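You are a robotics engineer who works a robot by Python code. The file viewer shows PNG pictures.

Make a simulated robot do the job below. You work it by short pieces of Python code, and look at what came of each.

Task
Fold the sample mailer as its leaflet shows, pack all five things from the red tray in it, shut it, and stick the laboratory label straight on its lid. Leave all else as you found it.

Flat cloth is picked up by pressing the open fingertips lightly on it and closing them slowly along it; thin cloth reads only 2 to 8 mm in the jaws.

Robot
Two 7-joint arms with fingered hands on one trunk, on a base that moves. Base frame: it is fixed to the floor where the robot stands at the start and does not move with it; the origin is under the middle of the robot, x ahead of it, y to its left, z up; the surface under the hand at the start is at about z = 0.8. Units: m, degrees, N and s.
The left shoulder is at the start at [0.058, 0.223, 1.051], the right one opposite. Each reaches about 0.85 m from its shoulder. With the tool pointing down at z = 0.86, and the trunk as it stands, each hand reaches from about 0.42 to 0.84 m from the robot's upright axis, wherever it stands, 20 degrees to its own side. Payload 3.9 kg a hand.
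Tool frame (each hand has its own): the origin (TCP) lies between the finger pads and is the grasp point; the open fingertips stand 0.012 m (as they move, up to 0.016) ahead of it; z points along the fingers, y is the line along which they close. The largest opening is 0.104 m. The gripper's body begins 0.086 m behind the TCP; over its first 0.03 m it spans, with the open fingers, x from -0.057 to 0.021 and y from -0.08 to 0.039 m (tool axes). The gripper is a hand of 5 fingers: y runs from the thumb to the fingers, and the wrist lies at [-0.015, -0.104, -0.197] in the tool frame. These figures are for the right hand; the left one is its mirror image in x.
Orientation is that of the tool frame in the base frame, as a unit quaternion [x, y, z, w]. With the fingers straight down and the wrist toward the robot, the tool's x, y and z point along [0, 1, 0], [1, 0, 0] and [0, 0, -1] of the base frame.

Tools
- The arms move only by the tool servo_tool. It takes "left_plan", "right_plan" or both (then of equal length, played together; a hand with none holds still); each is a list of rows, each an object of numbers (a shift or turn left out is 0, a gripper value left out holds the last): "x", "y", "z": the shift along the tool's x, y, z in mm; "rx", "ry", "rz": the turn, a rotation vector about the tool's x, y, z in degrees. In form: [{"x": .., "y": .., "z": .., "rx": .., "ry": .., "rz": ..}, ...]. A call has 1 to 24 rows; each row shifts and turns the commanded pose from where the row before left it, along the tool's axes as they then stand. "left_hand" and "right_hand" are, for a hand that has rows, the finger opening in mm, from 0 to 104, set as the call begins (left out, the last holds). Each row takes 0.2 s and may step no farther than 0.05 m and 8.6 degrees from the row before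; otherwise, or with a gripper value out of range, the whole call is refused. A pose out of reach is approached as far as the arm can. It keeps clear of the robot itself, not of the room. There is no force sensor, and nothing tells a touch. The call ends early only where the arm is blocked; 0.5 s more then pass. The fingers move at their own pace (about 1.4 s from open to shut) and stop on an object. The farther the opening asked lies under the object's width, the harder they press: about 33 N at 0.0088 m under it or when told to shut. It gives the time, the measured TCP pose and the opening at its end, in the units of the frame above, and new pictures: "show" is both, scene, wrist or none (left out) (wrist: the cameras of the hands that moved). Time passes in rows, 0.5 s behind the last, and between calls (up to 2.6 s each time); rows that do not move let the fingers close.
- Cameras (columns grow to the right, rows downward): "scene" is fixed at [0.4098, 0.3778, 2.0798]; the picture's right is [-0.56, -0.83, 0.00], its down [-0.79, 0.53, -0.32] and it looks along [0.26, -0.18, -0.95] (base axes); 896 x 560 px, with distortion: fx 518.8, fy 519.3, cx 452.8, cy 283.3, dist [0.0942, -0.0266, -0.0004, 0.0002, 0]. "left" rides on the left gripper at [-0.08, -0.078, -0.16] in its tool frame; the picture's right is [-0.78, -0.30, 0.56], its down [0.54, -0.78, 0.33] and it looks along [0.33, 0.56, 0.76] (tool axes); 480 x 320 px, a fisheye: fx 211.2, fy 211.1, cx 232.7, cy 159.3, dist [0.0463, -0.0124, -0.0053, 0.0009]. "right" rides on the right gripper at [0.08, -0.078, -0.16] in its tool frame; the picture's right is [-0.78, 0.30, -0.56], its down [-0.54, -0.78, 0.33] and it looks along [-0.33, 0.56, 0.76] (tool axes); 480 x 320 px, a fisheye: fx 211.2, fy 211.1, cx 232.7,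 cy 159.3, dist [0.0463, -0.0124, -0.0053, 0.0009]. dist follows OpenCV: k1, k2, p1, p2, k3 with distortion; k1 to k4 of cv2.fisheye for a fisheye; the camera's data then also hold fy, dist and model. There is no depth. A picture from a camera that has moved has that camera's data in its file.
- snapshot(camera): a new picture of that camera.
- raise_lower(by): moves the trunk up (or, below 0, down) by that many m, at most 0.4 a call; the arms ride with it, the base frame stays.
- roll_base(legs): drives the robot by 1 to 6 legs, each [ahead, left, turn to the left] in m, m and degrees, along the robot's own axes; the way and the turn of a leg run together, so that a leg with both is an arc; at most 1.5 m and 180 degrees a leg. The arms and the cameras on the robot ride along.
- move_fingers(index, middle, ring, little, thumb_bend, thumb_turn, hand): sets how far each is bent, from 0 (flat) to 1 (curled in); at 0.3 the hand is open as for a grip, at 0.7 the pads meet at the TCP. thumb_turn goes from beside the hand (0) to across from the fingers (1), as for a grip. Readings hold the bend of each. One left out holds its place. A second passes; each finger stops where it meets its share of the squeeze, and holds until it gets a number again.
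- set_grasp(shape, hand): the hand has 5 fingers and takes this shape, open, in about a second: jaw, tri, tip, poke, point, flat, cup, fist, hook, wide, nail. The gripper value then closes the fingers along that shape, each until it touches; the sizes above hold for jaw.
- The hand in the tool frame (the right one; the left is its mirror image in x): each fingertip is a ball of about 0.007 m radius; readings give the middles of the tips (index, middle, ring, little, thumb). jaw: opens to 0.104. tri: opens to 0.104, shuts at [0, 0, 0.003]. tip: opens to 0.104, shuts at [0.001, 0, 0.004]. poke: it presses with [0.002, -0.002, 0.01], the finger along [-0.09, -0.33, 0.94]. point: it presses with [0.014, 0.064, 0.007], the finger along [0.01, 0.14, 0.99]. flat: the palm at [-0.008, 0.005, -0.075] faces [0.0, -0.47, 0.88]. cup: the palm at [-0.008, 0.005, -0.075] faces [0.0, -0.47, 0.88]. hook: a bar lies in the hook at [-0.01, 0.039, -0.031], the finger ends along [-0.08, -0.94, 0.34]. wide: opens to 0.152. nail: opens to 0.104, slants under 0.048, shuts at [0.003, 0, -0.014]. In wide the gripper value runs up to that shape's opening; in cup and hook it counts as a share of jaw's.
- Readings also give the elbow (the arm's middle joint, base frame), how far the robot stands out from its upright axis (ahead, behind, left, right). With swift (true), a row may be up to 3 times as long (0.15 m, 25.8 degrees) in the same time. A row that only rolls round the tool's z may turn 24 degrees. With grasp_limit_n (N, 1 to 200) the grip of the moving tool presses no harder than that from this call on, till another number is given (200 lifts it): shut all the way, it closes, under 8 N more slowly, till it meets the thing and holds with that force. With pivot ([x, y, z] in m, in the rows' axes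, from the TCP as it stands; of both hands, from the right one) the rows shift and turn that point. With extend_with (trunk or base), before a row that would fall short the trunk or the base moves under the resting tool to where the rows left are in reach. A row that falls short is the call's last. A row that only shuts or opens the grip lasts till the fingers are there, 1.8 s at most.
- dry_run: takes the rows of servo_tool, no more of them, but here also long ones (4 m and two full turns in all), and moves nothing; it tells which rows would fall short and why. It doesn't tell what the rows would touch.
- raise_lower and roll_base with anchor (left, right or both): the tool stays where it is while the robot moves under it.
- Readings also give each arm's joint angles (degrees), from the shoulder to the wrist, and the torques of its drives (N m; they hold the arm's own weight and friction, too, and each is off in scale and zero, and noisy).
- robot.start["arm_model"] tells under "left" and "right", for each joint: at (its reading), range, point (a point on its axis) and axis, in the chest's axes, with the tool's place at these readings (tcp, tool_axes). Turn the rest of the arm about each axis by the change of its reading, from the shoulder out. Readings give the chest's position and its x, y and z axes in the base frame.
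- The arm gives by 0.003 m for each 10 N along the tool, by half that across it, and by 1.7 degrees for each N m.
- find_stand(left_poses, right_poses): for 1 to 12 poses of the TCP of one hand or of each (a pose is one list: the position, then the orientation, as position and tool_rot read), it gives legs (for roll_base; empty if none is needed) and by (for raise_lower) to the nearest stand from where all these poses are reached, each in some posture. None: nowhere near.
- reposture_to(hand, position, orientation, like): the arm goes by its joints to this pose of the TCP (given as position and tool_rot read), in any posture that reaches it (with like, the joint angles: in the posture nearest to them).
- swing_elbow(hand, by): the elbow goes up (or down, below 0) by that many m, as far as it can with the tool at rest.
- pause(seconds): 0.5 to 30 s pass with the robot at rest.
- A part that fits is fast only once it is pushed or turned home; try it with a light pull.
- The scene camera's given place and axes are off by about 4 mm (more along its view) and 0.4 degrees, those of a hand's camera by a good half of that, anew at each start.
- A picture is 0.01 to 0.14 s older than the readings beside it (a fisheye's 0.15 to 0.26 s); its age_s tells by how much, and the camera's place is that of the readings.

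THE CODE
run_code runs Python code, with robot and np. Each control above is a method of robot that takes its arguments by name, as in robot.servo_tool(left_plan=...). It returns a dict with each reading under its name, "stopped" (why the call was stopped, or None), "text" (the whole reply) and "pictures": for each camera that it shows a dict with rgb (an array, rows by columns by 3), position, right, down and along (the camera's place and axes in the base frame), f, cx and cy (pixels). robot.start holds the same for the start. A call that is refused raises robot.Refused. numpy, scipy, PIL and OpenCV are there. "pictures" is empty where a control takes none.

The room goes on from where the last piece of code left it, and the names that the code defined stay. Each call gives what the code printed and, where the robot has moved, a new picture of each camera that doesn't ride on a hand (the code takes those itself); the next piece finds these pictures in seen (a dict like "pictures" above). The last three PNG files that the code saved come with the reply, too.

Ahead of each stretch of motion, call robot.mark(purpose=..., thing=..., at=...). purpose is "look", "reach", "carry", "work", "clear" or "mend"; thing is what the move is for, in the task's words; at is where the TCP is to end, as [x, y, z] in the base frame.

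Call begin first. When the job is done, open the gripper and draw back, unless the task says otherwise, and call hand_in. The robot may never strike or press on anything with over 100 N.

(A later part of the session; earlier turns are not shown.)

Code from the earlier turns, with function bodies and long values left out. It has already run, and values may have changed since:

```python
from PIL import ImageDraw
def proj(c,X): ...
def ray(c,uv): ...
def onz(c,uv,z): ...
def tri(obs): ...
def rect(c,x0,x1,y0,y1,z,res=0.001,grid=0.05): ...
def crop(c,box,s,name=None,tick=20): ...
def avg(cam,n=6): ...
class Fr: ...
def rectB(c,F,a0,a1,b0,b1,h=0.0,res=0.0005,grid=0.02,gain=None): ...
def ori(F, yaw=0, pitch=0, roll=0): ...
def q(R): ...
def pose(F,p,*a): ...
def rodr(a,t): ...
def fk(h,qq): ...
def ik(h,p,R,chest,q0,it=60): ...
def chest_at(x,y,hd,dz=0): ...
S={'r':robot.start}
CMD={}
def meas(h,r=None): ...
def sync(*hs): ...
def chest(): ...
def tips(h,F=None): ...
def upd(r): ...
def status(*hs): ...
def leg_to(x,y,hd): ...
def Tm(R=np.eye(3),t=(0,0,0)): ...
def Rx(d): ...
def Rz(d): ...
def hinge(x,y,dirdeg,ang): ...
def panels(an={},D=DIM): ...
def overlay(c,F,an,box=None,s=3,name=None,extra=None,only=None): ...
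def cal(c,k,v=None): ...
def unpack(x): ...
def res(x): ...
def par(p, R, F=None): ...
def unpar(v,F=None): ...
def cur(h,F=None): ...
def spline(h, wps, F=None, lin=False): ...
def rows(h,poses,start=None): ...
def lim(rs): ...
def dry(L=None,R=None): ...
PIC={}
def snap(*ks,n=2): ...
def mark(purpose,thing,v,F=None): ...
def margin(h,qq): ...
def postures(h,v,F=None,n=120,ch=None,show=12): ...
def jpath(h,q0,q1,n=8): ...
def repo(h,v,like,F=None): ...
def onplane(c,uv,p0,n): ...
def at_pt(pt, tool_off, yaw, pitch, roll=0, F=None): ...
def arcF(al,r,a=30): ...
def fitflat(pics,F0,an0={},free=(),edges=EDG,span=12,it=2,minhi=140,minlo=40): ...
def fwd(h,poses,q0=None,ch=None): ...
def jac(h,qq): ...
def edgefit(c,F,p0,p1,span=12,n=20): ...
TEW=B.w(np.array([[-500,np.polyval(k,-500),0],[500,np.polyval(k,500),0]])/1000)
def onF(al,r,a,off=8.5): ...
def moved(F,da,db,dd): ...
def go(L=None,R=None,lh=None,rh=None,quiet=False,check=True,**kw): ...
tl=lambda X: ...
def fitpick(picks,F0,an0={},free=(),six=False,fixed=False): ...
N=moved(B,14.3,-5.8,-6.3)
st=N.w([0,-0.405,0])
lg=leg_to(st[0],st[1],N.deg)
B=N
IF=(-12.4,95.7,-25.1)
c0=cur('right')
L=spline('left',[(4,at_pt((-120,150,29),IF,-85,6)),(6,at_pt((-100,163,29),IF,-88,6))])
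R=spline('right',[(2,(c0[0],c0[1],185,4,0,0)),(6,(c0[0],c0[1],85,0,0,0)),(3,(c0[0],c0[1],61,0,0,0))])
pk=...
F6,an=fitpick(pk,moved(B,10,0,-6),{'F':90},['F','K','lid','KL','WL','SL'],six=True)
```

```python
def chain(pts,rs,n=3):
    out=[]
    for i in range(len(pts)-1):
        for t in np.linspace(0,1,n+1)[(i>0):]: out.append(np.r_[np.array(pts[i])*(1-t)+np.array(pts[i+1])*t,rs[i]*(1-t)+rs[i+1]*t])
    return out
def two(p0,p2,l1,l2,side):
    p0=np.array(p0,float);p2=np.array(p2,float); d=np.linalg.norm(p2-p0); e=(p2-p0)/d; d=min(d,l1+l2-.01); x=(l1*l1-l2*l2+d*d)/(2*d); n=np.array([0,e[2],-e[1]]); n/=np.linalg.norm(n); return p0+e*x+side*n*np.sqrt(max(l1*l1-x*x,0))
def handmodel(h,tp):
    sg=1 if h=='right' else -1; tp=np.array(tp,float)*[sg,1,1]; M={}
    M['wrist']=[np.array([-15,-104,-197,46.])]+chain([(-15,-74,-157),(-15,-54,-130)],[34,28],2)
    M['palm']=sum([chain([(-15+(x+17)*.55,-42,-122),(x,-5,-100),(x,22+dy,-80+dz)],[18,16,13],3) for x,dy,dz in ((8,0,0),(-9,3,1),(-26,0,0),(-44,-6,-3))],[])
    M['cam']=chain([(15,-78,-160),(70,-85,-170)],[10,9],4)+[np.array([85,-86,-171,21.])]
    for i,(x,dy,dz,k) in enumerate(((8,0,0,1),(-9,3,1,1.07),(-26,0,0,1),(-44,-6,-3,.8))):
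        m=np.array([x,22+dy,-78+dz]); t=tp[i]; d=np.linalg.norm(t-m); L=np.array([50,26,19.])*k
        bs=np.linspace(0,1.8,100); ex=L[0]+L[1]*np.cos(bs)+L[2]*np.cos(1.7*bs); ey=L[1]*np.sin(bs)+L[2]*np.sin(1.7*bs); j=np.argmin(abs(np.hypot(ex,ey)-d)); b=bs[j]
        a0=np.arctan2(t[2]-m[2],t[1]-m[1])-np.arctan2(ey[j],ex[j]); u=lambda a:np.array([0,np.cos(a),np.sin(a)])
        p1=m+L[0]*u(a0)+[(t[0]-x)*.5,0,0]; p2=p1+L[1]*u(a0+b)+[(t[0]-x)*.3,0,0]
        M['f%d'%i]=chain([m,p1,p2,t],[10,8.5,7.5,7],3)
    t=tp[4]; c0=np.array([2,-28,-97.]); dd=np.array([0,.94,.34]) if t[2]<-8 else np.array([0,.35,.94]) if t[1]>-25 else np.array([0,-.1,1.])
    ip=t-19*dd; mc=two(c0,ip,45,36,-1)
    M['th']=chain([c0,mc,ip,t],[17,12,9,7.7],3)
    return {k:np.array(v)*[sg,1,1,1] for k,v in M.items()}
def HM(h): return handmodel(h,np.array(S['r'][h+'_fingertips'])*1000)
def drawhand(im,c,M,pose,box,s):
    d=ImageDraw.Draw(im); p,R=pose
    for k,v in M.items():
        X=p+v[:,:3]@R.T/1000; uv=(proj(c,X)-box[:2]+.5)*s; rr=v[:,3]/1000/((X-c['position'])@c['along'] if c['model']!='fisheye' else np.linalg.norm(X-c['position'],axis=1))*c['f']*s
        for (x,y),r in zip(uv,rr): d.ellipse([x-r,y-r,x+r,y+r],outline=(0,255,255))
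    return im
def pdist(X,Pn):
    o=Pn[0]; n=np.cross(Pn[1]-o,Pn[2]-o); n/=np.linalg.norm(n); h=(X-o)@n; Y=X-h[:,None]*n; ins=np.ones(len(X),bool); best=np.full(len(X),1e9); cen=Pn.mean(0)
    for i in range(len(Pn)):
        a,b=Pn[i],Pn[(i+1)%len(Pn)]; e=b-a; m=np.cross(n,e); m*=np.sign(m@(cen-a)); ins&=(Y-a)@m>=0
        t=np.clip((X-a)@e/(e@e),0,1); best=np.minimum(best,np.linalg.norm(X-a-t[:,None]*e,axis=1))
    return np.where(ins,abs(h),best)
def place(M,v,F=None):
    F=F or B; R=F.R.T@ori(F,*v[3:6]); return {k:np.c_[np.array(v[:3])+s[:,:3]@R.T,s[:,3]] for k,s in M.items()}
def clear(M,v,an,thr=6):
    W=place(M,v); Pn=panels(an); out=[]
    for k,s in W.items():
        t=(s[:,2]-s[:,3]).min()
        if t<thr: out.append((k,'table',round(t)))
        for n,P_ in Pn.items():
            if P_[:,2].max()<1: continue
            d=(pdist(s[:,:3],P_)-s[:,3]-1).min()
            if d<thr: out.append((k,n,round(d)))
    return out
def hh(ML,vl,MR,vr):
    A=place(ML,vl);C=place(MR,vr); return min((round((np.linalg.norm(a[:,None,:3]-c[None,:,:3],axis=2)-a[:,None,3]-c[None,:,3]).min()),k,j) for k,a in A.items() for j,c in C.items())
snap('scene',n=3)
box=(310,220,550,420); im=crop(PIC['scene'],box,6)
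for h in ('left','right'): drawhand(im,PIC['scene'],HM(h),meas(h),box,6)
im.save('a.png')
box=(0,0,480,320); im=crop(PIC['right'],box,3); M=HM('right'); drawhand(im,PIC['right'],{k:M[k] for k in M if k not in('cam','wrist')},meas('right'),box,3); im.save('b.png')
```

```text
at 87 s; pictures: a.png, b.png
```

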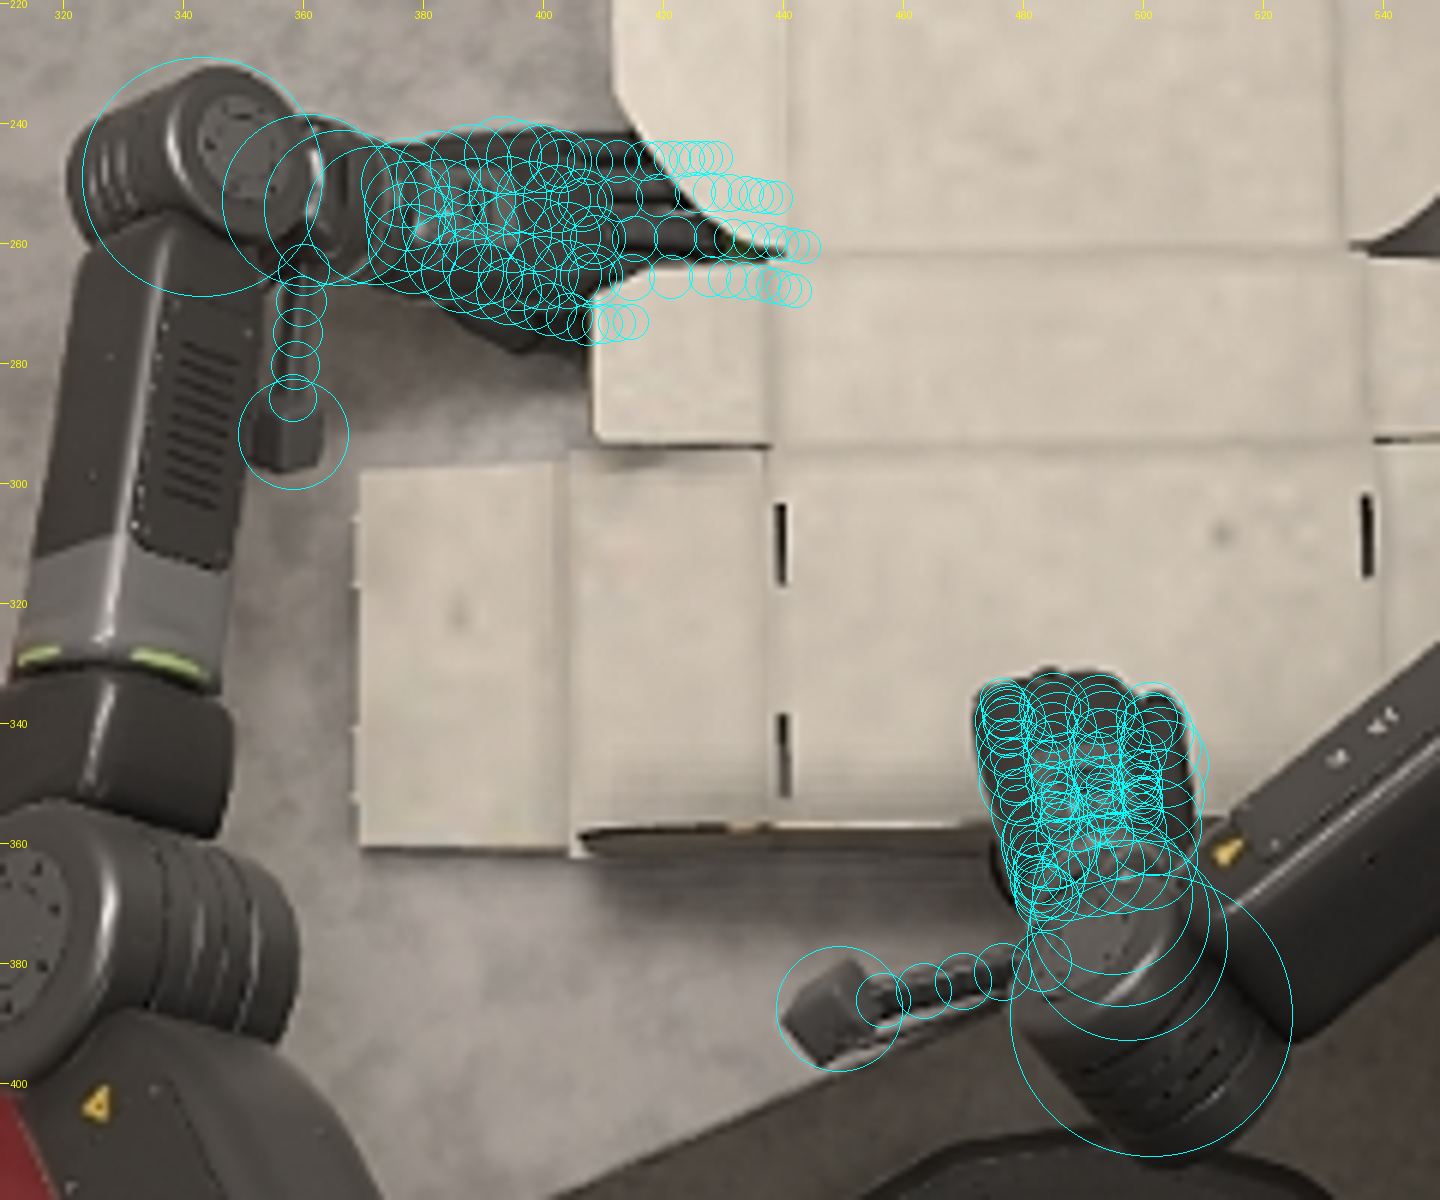

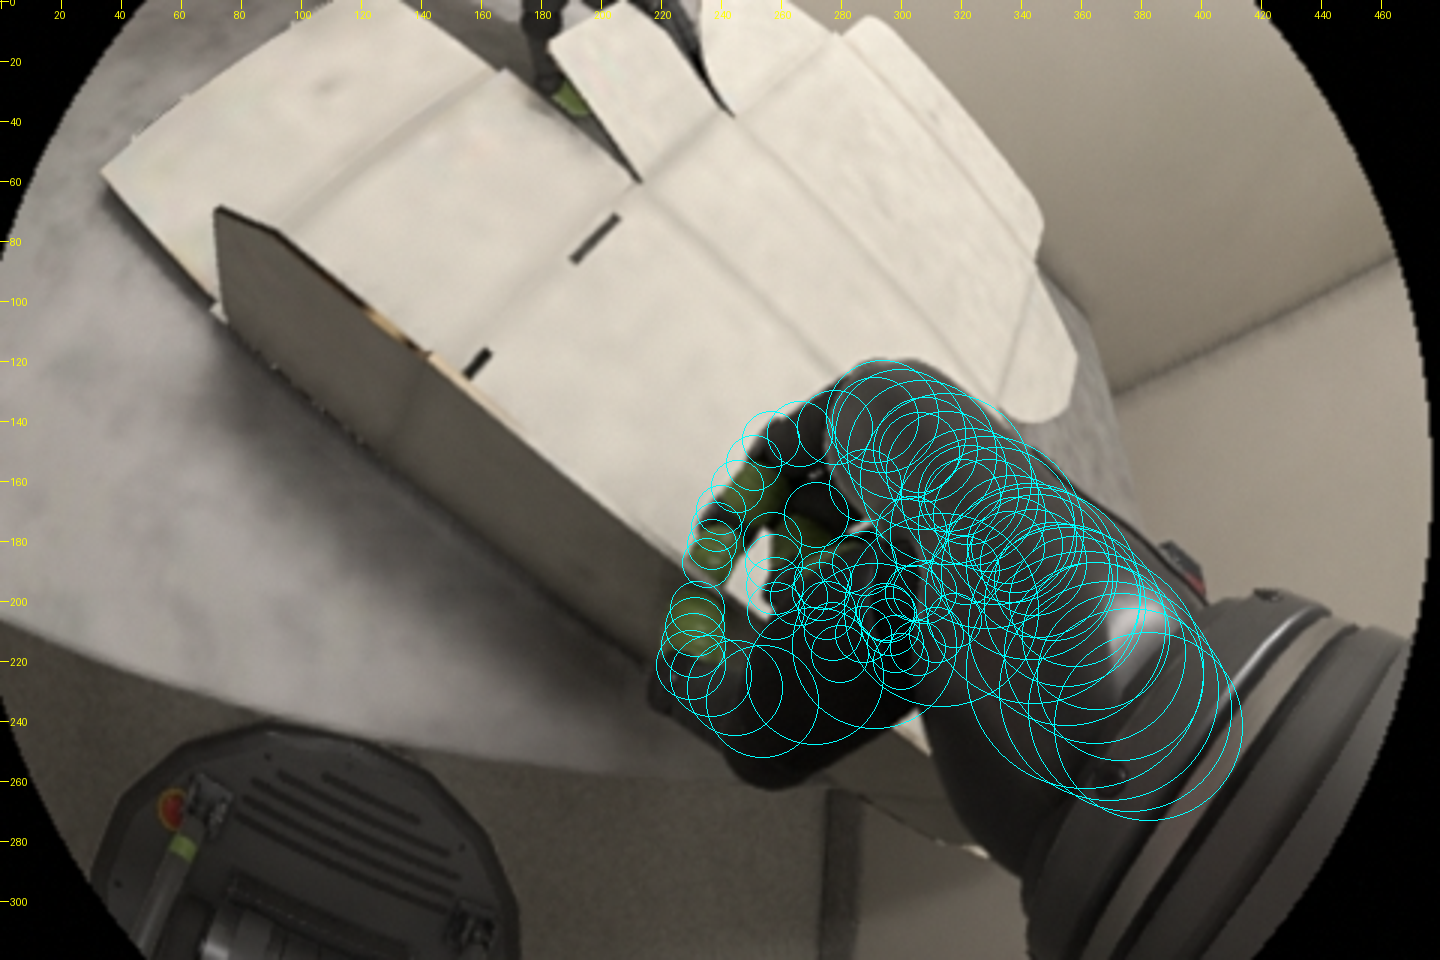

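```python
_hm=handmodel
def handmodel(h,tp):
    M=_hm(h,tp); sg=1 if h=='right' else -1; w=np.array([0,.33,.67,1,.7,.35,.1,0,0,0]); M['th'][:,0]+=sg*7*w; M['th'][:,1]-=3*w; M['th'][:,3]+=1.0*w; return M
ML=HM('left'); MR=HM('right'); IF=tuple(np.array(S['r']['left_fingertips'][0])*1000); print(IF)
def onK(al,r,a,off=8):
    t=np.radians(al); return (a,81+r*np.cos(t)+off*np.sin(t),r*np.sin(t)-off*np.cos(t))
for al,r,yw,pi,ro in [(28,84,-86,6,0),(28,84,-88,10,0),(40,82,-90,10,0),(40,82,-90,15,0),(55,78,-92,15,0),(55,78,-97,15,0),(70,76,-97,15,0),(70,76,-102,15,0),(90,74,-100,15,0),(90,74,-105,10,0),(105,74,-100,10,0),(122,74,-100,10,0),(122,74,-95,5,0)]:
    v=at_pt(onK(al,r,-100),IF,yw,pi,ro); qq,e,_,_=ik('left',*unpar(v),chest(),S['r']['left_joint angles'])
    print(al,r,yw,pi,ro,'ik',round(e*1000),round(qq[3]),[c for c in clear(ML,v,{'F':90,'K':al},0)])
print()
for v in [(45,-36,-2,82,22,0),(0,-30,-2,75,20,0),(-10,-25,0,55,5,0),(-10,-30,0,60,12,0),(-10,-35,0,65,15,0),(-10,-40,0,70,18,0),(-10,-45,0,75,20,0),(-10,-50,0,80,22,0)]:
    print(v,[c for c in clear(MR,v,{'F':90,'K':122},4)])
```

```text
(np.float64(-11.6), np.float64(100.6), np.float64(-28.5))
28 84 -86 6 0 ik 0 51 [('palm', 'WL', -4), ('f0', 'K', -2), ('f0', 'lid', -8), ('f0', 'WL', -4), ('f1', 'lid', -2), ('f1', 'WL', -9), ('f2', 'WL', -8), ('f3', 'WL', -10)]
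28 84 -88 10 0 ik 0 44 [('palm', 'WL', -8), ('f0', 'K', -2), ('f0', 'lid', -8), ('f0', 'WL', -5), ('f1', 'lid', 0), ('f1', 'WL', -8), ('f2', 'WL', -8), ('f3', 'WL', -6)]
40 82 -90 10 0 ik 0 47 [('palm', 'WL', -8), ('f0', 'K', -2), ('f0', 'lid', -7), ('f0', 'WL', -6), ('f1', 'WL', -10), ('f2', 'WL', -4)]
40 82 -90 15 0 ik 0 43 [('palm', 'WL', 0), ('f0', 'K', -2), ('f0', 'lid', -8), ('f0', 'WL', -8), ('f1', 'WL', -6)]
55 78 -92 15 0 ik 0 49 [('f0', 'K', -3), ('f0', 'lid', -6), ('f0', 'WL', -9)]
55 78 -97 15 0 ik 0 38 [('f0', 'K', -2), ('f0', 'lid', -5), ('f0', 'WL', -9)]
70 76 -97 15 0 ik 0 50 [('f0', 'K', -1), ('f0', 'lid', -2), ('f0', 'WL', -3)]
70 76 -102 15 0 ik 0 39 [('f0', 'K', 0), ('f0', 'lid', -1), ('f0', 'WL', -1)]
90 74 -100 15 0 ik 0 56 [('f0', 'K', 0)]
90 74 -105 10 0 ik 0 53 [('f0', 'K', 0)]
105 74 -100 10 0 ik 0 67 [('f0', 'K', 0)]
122 74 -100 10 0 ik 0 74 []
122 74 -95 5 0 ik 0 82 [('th', 'KL', -1)]

(45, -36, -2, 82, 22, 0) [('wrist', 'WR', -6), ('palm', 'lid', 3), ('th', 'table', -3)]
(0, -30, -2, 75, 20, 0) [('wrist', 'WR', -7), ('palm', 'lid', 2), ('th', 'table', -2)]
(-10, -25, 0, 55, 5, 0) [('wrist', 'lid', -8), ('wrist', 'WR', -2), ('wrist', 'T', -8), ('palm', 'lid', -4), ('f3', 'lid', 1)]
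(-10, -30, 0, 60, 12, 0) [('palm', 'lid', 4), ('th', 'table', 3), ('th', 'F', 2)]
(-10, -35, 0, 65, 15, 0) [('th', 'table', 3), ('th', 'F', 0)]
(-10, -40, 0, 70, 18, 0) [('th', 'table', 1), ('th', 'F', -1)]
(-10, -45, 0, 75, 20, 0) [('palm', 'F', 4), ('th', 'table', 0), ('th', 'F', -2)]
(-10, -50, 0, 80, 22, 0) [('wrist', 'WR', 0), ('palm', 'F', 1), ('th', 'table', -1), ('th', 'F', -3)]
at 87 s; pictures: none, as the robot has not moved
```

```python
c0=cur('right')
R=spline('right',[(2,(c0[0]+5,c0[1]+4,64,0,0,0)),(3,(c0[0]+16,c0[1]+14,64,0,0,0)),(2,(c0[0]+18,c0[1]+16,59,0,0,0))])
mark('carry','sample mailer',par(*R[-1])); go(None,R,quiet=True)
c0=cur('right')
R=[CMD['right']]*3+spline('right',[(4,(c0[0],c0[1]-8,95,5,0,0))])
mark('clear','front wall of the sample mailer',par(*R[-1])); go(None,R,rh=36,grasp_limit_n=200)
snap(n=2); overlay(PIC['right'],B,{'F':90},None,3,'b.png',only=['none']); overlay(PIC['scene'],B,{'F':90},(340,160,620,390),4.5,'a.png',extra=B.w(tips('left')/1000),only=['none'])
```

```text
NOTE ["right joints allow a turn about the tool's z of: [60.0, -90.0]"]
NOTE ["right joints allow a turn about the tool's z of: [70.0, -70.0]"]
t 91.6 base [0.2502, 0.3177, -27.1] chest [0.2422, 0.3226, 1.1605]
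right tcp [-11.6 -71.   95.5] err [1.2 0.6 0.5] rot [ 0.2 -0.  -0.1] open 0.0359 nail 
   q [94.9, 13.4, -105.6, 130.1, 47.8, -92.5, 115.4] tau [14.75, -0.41, 7.32, 0.05, -0.59, -0.49, 0.13] elb [282. -58. 362.]
at 92 s; pictures: scene, b.png, a.png
```

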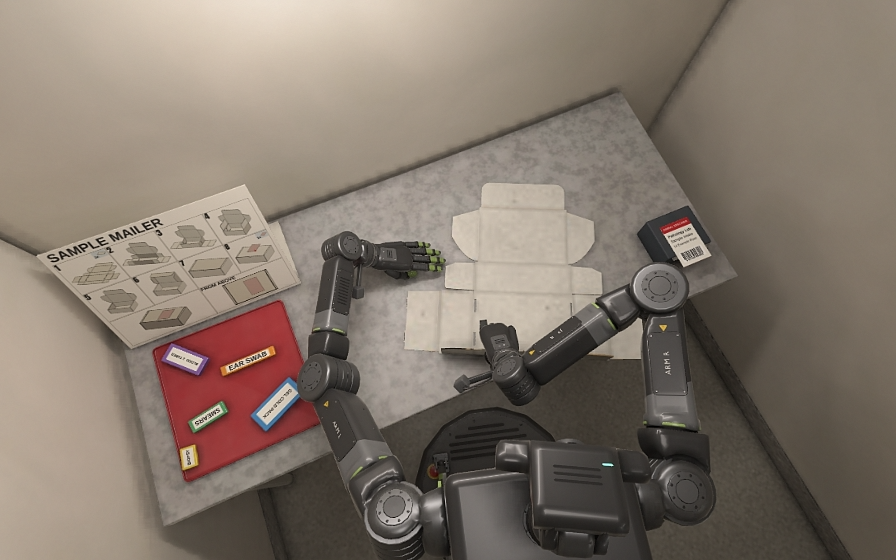

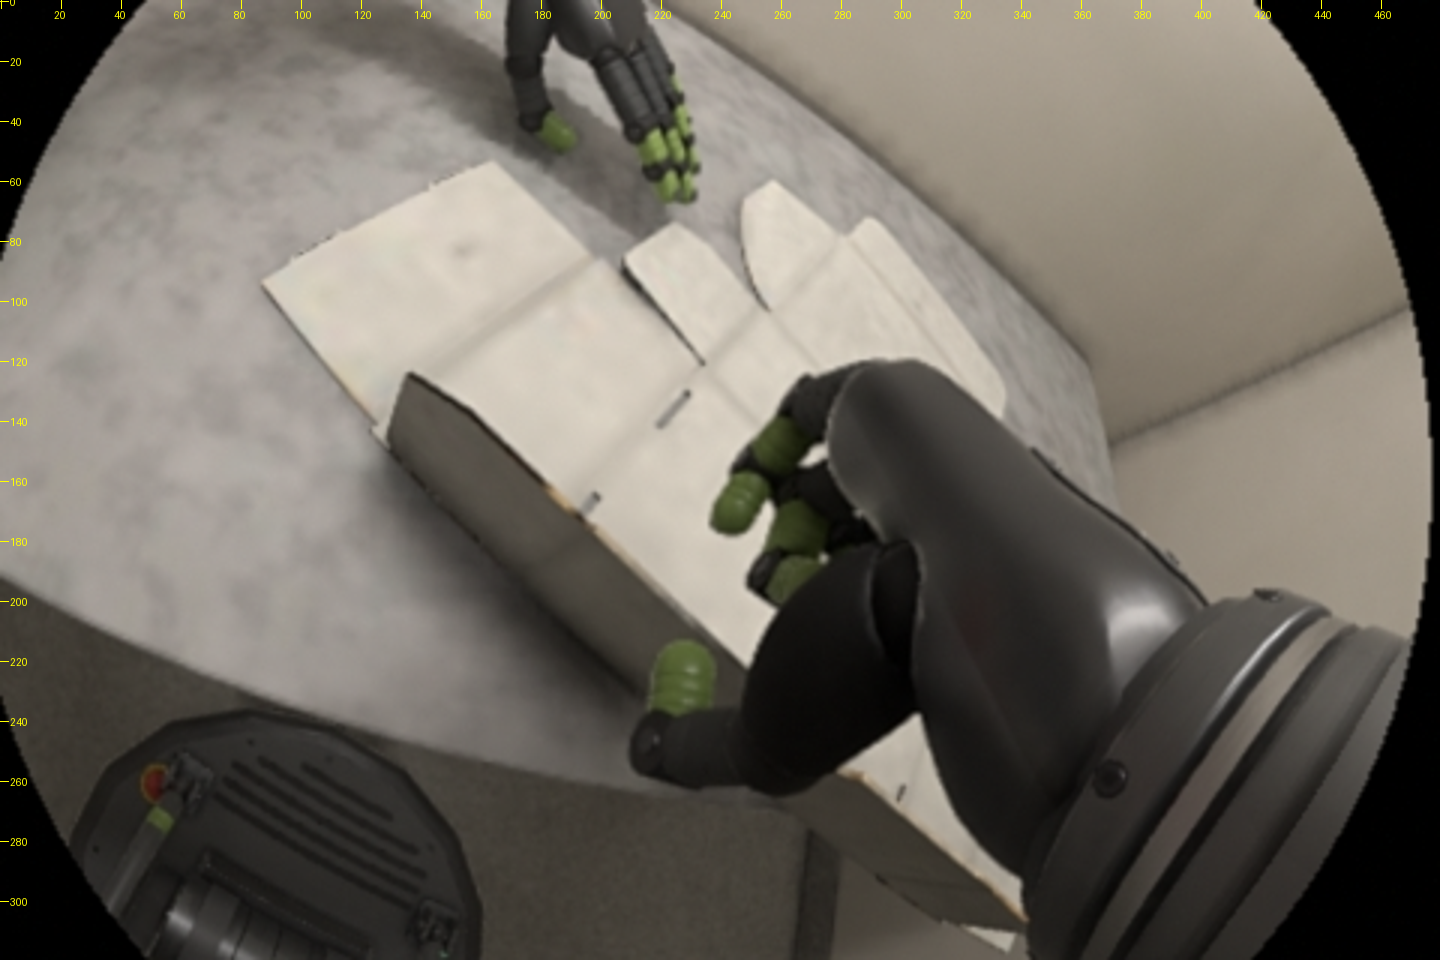

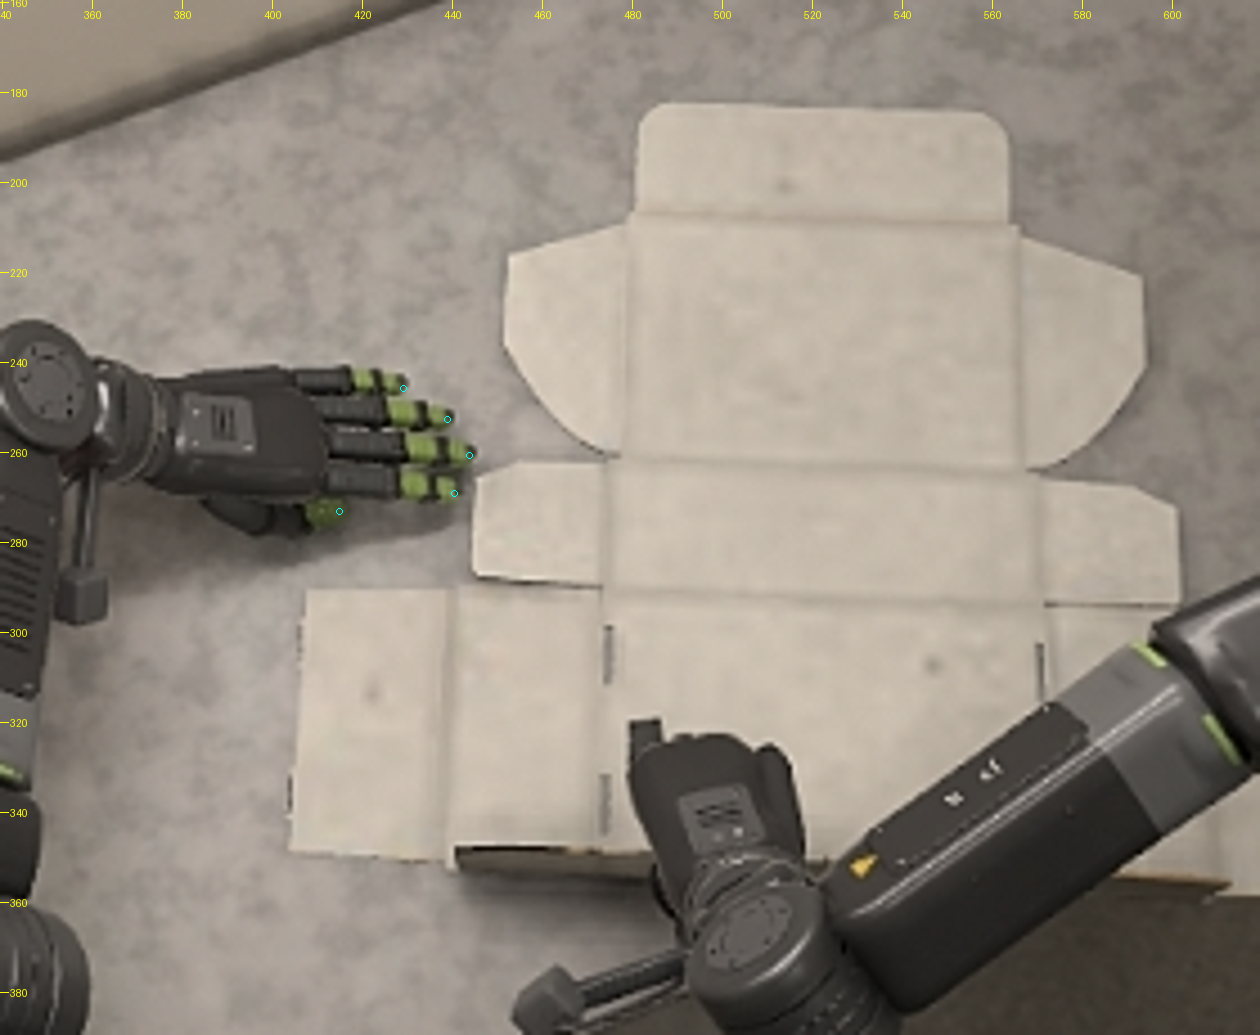

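```python
pk=[('scene',n,i,uv) for n,i,uv in [('IL',1,(403.7,348.3)),('IL',2,(407.5,290.3)),('KL',1,(444.5,287.5)),('KL',2,(445,265.5)),('KR',1,(602,293.5)),('KR',2,(601,272)),('WL',5,(452.5,216.3)),('WR',5,(593,220.5)),('lid',1,(478.8,206.5)),('lid',2,(565.7,209.5))]]
pk+=[('right',n,i,uv) for n,i,uv in [('IL',1,(87,94)),('IL',2,(163.5,53.3)),('KL',1,(207.5,86.5)),('KL',2,(224,73.5)),('SL',3,(233.5,120)),('FL',2,(136.5,124)),('WL',5,(257,59.5))]]
B,an=fitpick(pk,moved(B,95,0,-8),{'F':90},['F','KL','WL']); print(B.o)
N=Fr(0.6045,0.075,-15,0.801); print((N.l(TEW)*1000).round(),(B.l(TEW)*1000).round()); print(cur('right'),cur('left'),cur('left',N))
JAWC=[[6,7,4],[-11,7,4],[-27,8,0],[-42,10,-12],[0,-8,3]]; MJ=handmodel('right',JAWC)
for v in [(-10,-30,12,60,12,0),(-10,-32,12,62,20,0),(-10,-35,12,65,25,0),(-10,-30,12,55,25,0),(-10,-30,12,50,15,0),(-10,-35,12,55,10,0)]:
    print(v,[c for c in clear(MJ,v,{'F':90,'K':122},4)])
```

```text
pose [-2.2  0.5 -0.9  0.   0.   0. ] deg -36.2 {'F': 85.6, 'KL': 6.6, 'WL': 2.7} res [1.1 0.9 0.4 0.7 0.2 0.6 0.3 0.2 0.7 0.2 1.  0.8 1.1 0.3 0.5 0.5 0.2]
[0.5723 0.0491 0.801 ]
[[-676. -169.    0.]
 [ 367. -102.    0.]] [[-609. -390.    0.]
 [ 339.   48.    0.]]
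[-93.1877 -87.7994  95.      13.8775   0.       0.    ] [-308.8132  125.1941   -5.9659  -79.1225    6.        0.    ] [-209.4984  203.7524   -5.9659 -100.2782    6.        0.    ]
(-10, -30, 12, 60, 12, 0) [('wrist', 'lid', 0), ('wrist', 'WR', 1), ('wrist', 'T', 0), ('palm', 'lid', -3), ('f0', 'table', 3), ('f1', 'table', 3), ('f3', 'lid', 1), ('th', 'table', 0)]
(-10, -32, 12, 62, 20, 0) [('palm', 'lid', 4), ('f0', 'table', 4), ('f1', 'table', 4), ('th', 'table', -1), ('th', 'F', 4)]
(-10, -35, 12, 65, 25, 0) [('wrist', 'F', 1), ('th', 'table', -2), ('th', 'F', -1)]
(-10, -30, 12, 55, 25, 0) [('wrist', 'F', -4), ('palm', 'F', 4), ('th', 'table', -2), ('th', 'F', -5)]
(-10, -30, 12, 50, 15, 0) [('palm', 'lid', 4), ('f0', 'table', 3), ('f1', 'table', 3), ('th', 'table', -1), ('th', 'F', 1)]
(-10, -35, 12, 55, 10, 0) [('palm', 'lid', 2), ('f0', 'table', 2), ('f1', 'table', 2), ('th', 'table', 0), ('th', 'F', 4)]
at 92 s; pictures: none, as the robot has not moved
```

```python
FLAT=[[-11.3,94.4,-22.2],[11.7,103.7,-17.3],[32.1,95.8,-20.2],[53.3,71.8,-31.3],[-47.3,53.1,-45.8]]; TF=tuple(FLAT[4])
MFl=handmodel('left',FLAT); MFl['th']=np.array(chain([(-5,-28,-97),(-38,0,-70),(-45,35,-54),TF],[17,13,9,7.7],3))
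mark('mend','front wall of the sample mailer',(-20,-85,60))
upd(robot.set_grasp(shape='jaw',hand='right'))
L=spline('left',[(4,tuple(cur('left',N)[:3]+[-60,-25,35])+(-93,14,0)),(6,at_pt((-290,112,55),TF,-82,28,0,N))],N)
R=spline('right',[(5,(-25,-86,92,0,2,0)),(4,(-20,-85.5,60,0,4,0))])
fwd('left',L); go(L,R,rh=50)
upd(robot.set_grasp(shape='flat',hand='left'))
go(None,[CMD['right']],rh=0); print(S['r']['right_fingertips'],tips('left',N))
snap(n=1); overlay(PIC['right'],B,{'F':86},None,3,'b.png')
```

```text
[(0, 36), (0, 37), (0, 37), (0, 38), (0, 40), (0, 41), (0, 43), (0, 44), (0, 46), (0, 44)] [ 33.  47. -30.  65. 120. -68. -89.] elb [-503. -330.  167.]
NOTE ["left joints allow a turn about the tool's z of: [100.0, -50.0]", "right joints allow a turn about the tool's z of: [40.0, -90.0]"]
t 95.2 base [0.2503, 0.3177, -27.1] chest [0.2408, 0.324, 1.1621]
left tcp [-395.7   39.2  -11.9] err [ 0.3 -0.4 -1.5] rot [ 0.2  0.1 -0. ] open 0.0542 fingers 
   q [33.3, 47.0, -29.9, 65.0, 119.7, -68.3, -88.7] tau [11.68, 7.08, 5.83, 4.91, 1.18, -0.2, 0.12] elb [-501. -329.  168.]
right tcp [-18.2 -84.8  61. ] err [1.8 0.7 1. ] rot [0.2 0.1 0.1] open 0.0493 jaw 
   q [90.1, 19.6, -114.2, 137.1, 38.3, -102.0, 130.6] tau [13.48, -0.6, 6.15, 1.29, -0.55, -0.71, 0.21] elb [234. -31. 333.]
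NOTE ["right joints allow a turn about the tool's z of: [40.0, -90.0]"]
t 98.3 base [0.2502, 0.3177, -27.1] chest [0.2408, 0.324, 1.162]
right tcp [-19.  -84.1  60.8] err [1.  1.4 0.8] rot [0.2 0.1 0.1] open 0.0 jaw 
   q [90.1, 19.5, -114.2, 137.1, 38.4, -102.0, 130.5] tau [13.73, 0.22, 6.21, 1.12, -0.67, -0.64, 0.17] elb [233. -31. 337.]
[[0.0065, 0.0032, 0.0049], [-0.011, 0.0047, 0.0028], [-0.0274, 0.0029, 0.0007], [-0.0429, 0.0033, -0.012], [0.0002, -0.0088, 0.0033]] [[-247.8057  153.2779   54.29  ]
 [-239.9156  177.1159   55.7031]
 [-252.0049  198.3316   56.0553]
 [-279.0335  215.5172   55.0553]
 [-288.6925  119.719    56.2203]]
at 98 s; pictures: scene, b.png
```

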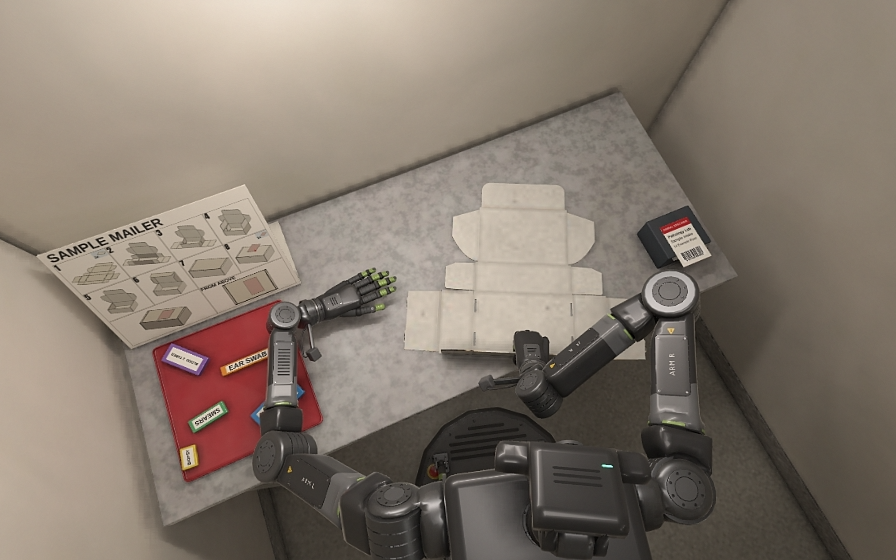

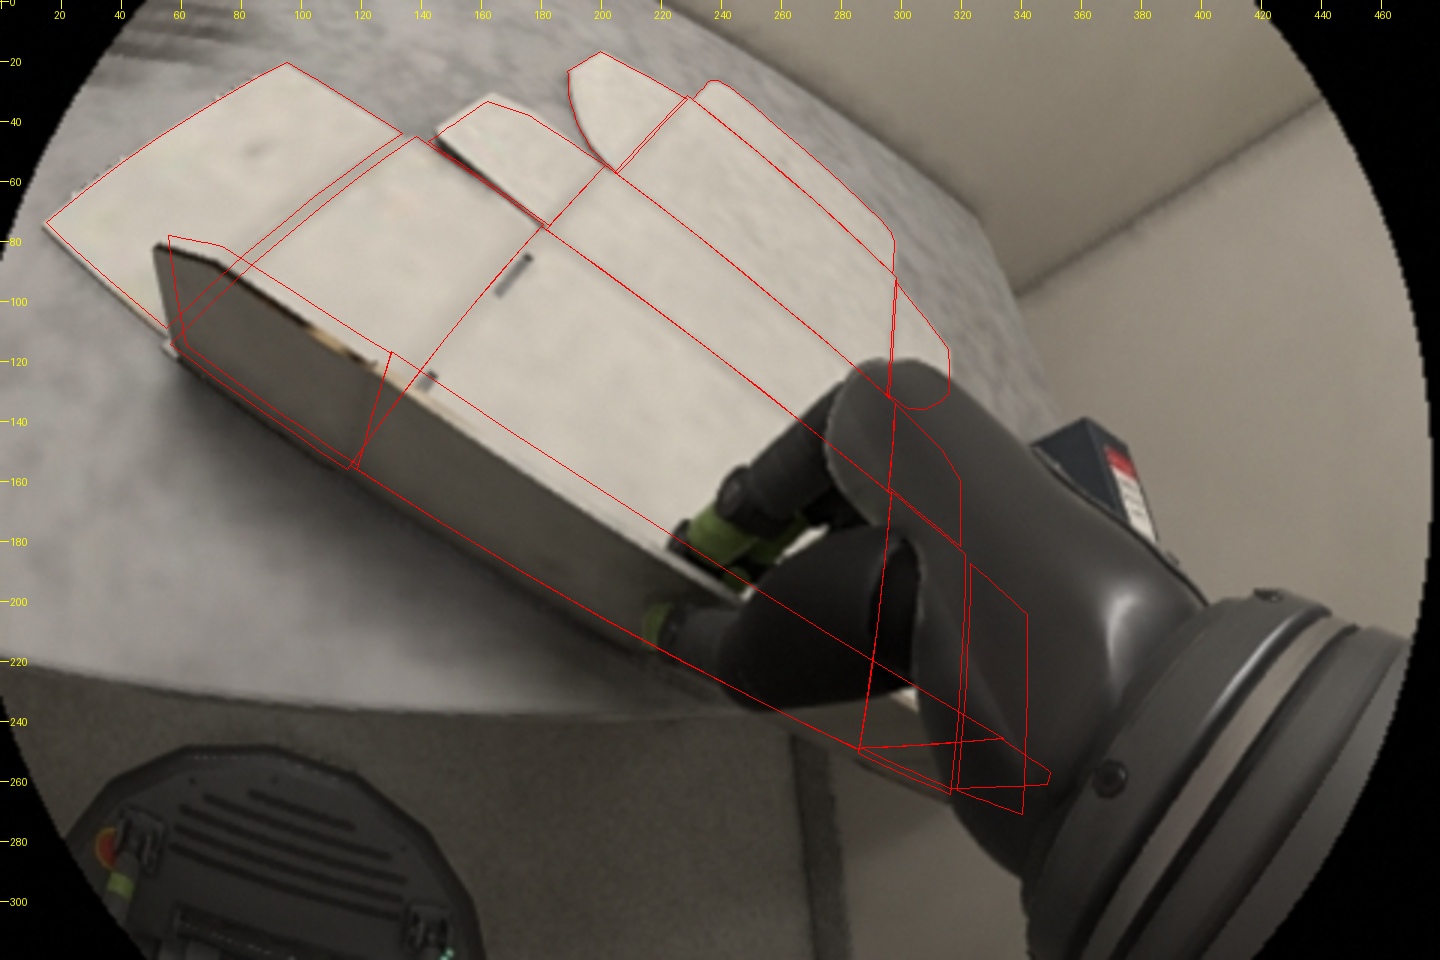

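```python
c0=cur('right',N); print(c0)
R=spline('right',[(5,(c0[0]-4,c0[1]+8,175,c0[3]+1,-5,0)),(9,(-20,-75,228,2,-10,0))],N)
fwd('right',R); mark('carry','sample mailer',par(*R[-1])); go(None,R); B=N
snap(n=2); crop(PIC['right'],(0,0,480,320),3,'b.png'); crop(PIC['left'],(0,0,480,320),3,'c.png'); overlay(PIC['scene'],B,{'F':90},(340,180,660,400),4.5,'a.png',extra=B.w(tips('left')/1000))
```

```text
[-16.1907 -96.9754  60.     -21.1557   4.       0.    ]
[(0, 6), (0, 6), (0, 6), (0, 7), (0, 8), (0, 9), (0, 10), (0, 11), (0, 12), (0, 12), (0, 13), (0, 14), (0, 14), (0, 14)] [106.  33. -86. 130.  79. -88.  83.] elb [305. -58. 426.]
NOTE ["right joints allow a turn about the tool's z of: [140.0, -230.0]"]
t 101.5 base [0.2502, 0.3177, -27.1] chest [0.2408, 0.3224, 1.1594]
right tcp [-31.6 -65.1 228. ] err [-0.1  1.2  0. ] rot [ 0.2 -0.3 -0. ] open 0.0 jaw 
   q [105.4, 32.5, -84.4, 129.3, 79.2, -89.5, 82.8] tau [14.89, -0.06, 7.75, -1.99, -0.54, 0.07, 0.05] elb [304. -57. 423.]
at 102 s; pictures: scene, b.png, c.png, a.png
```

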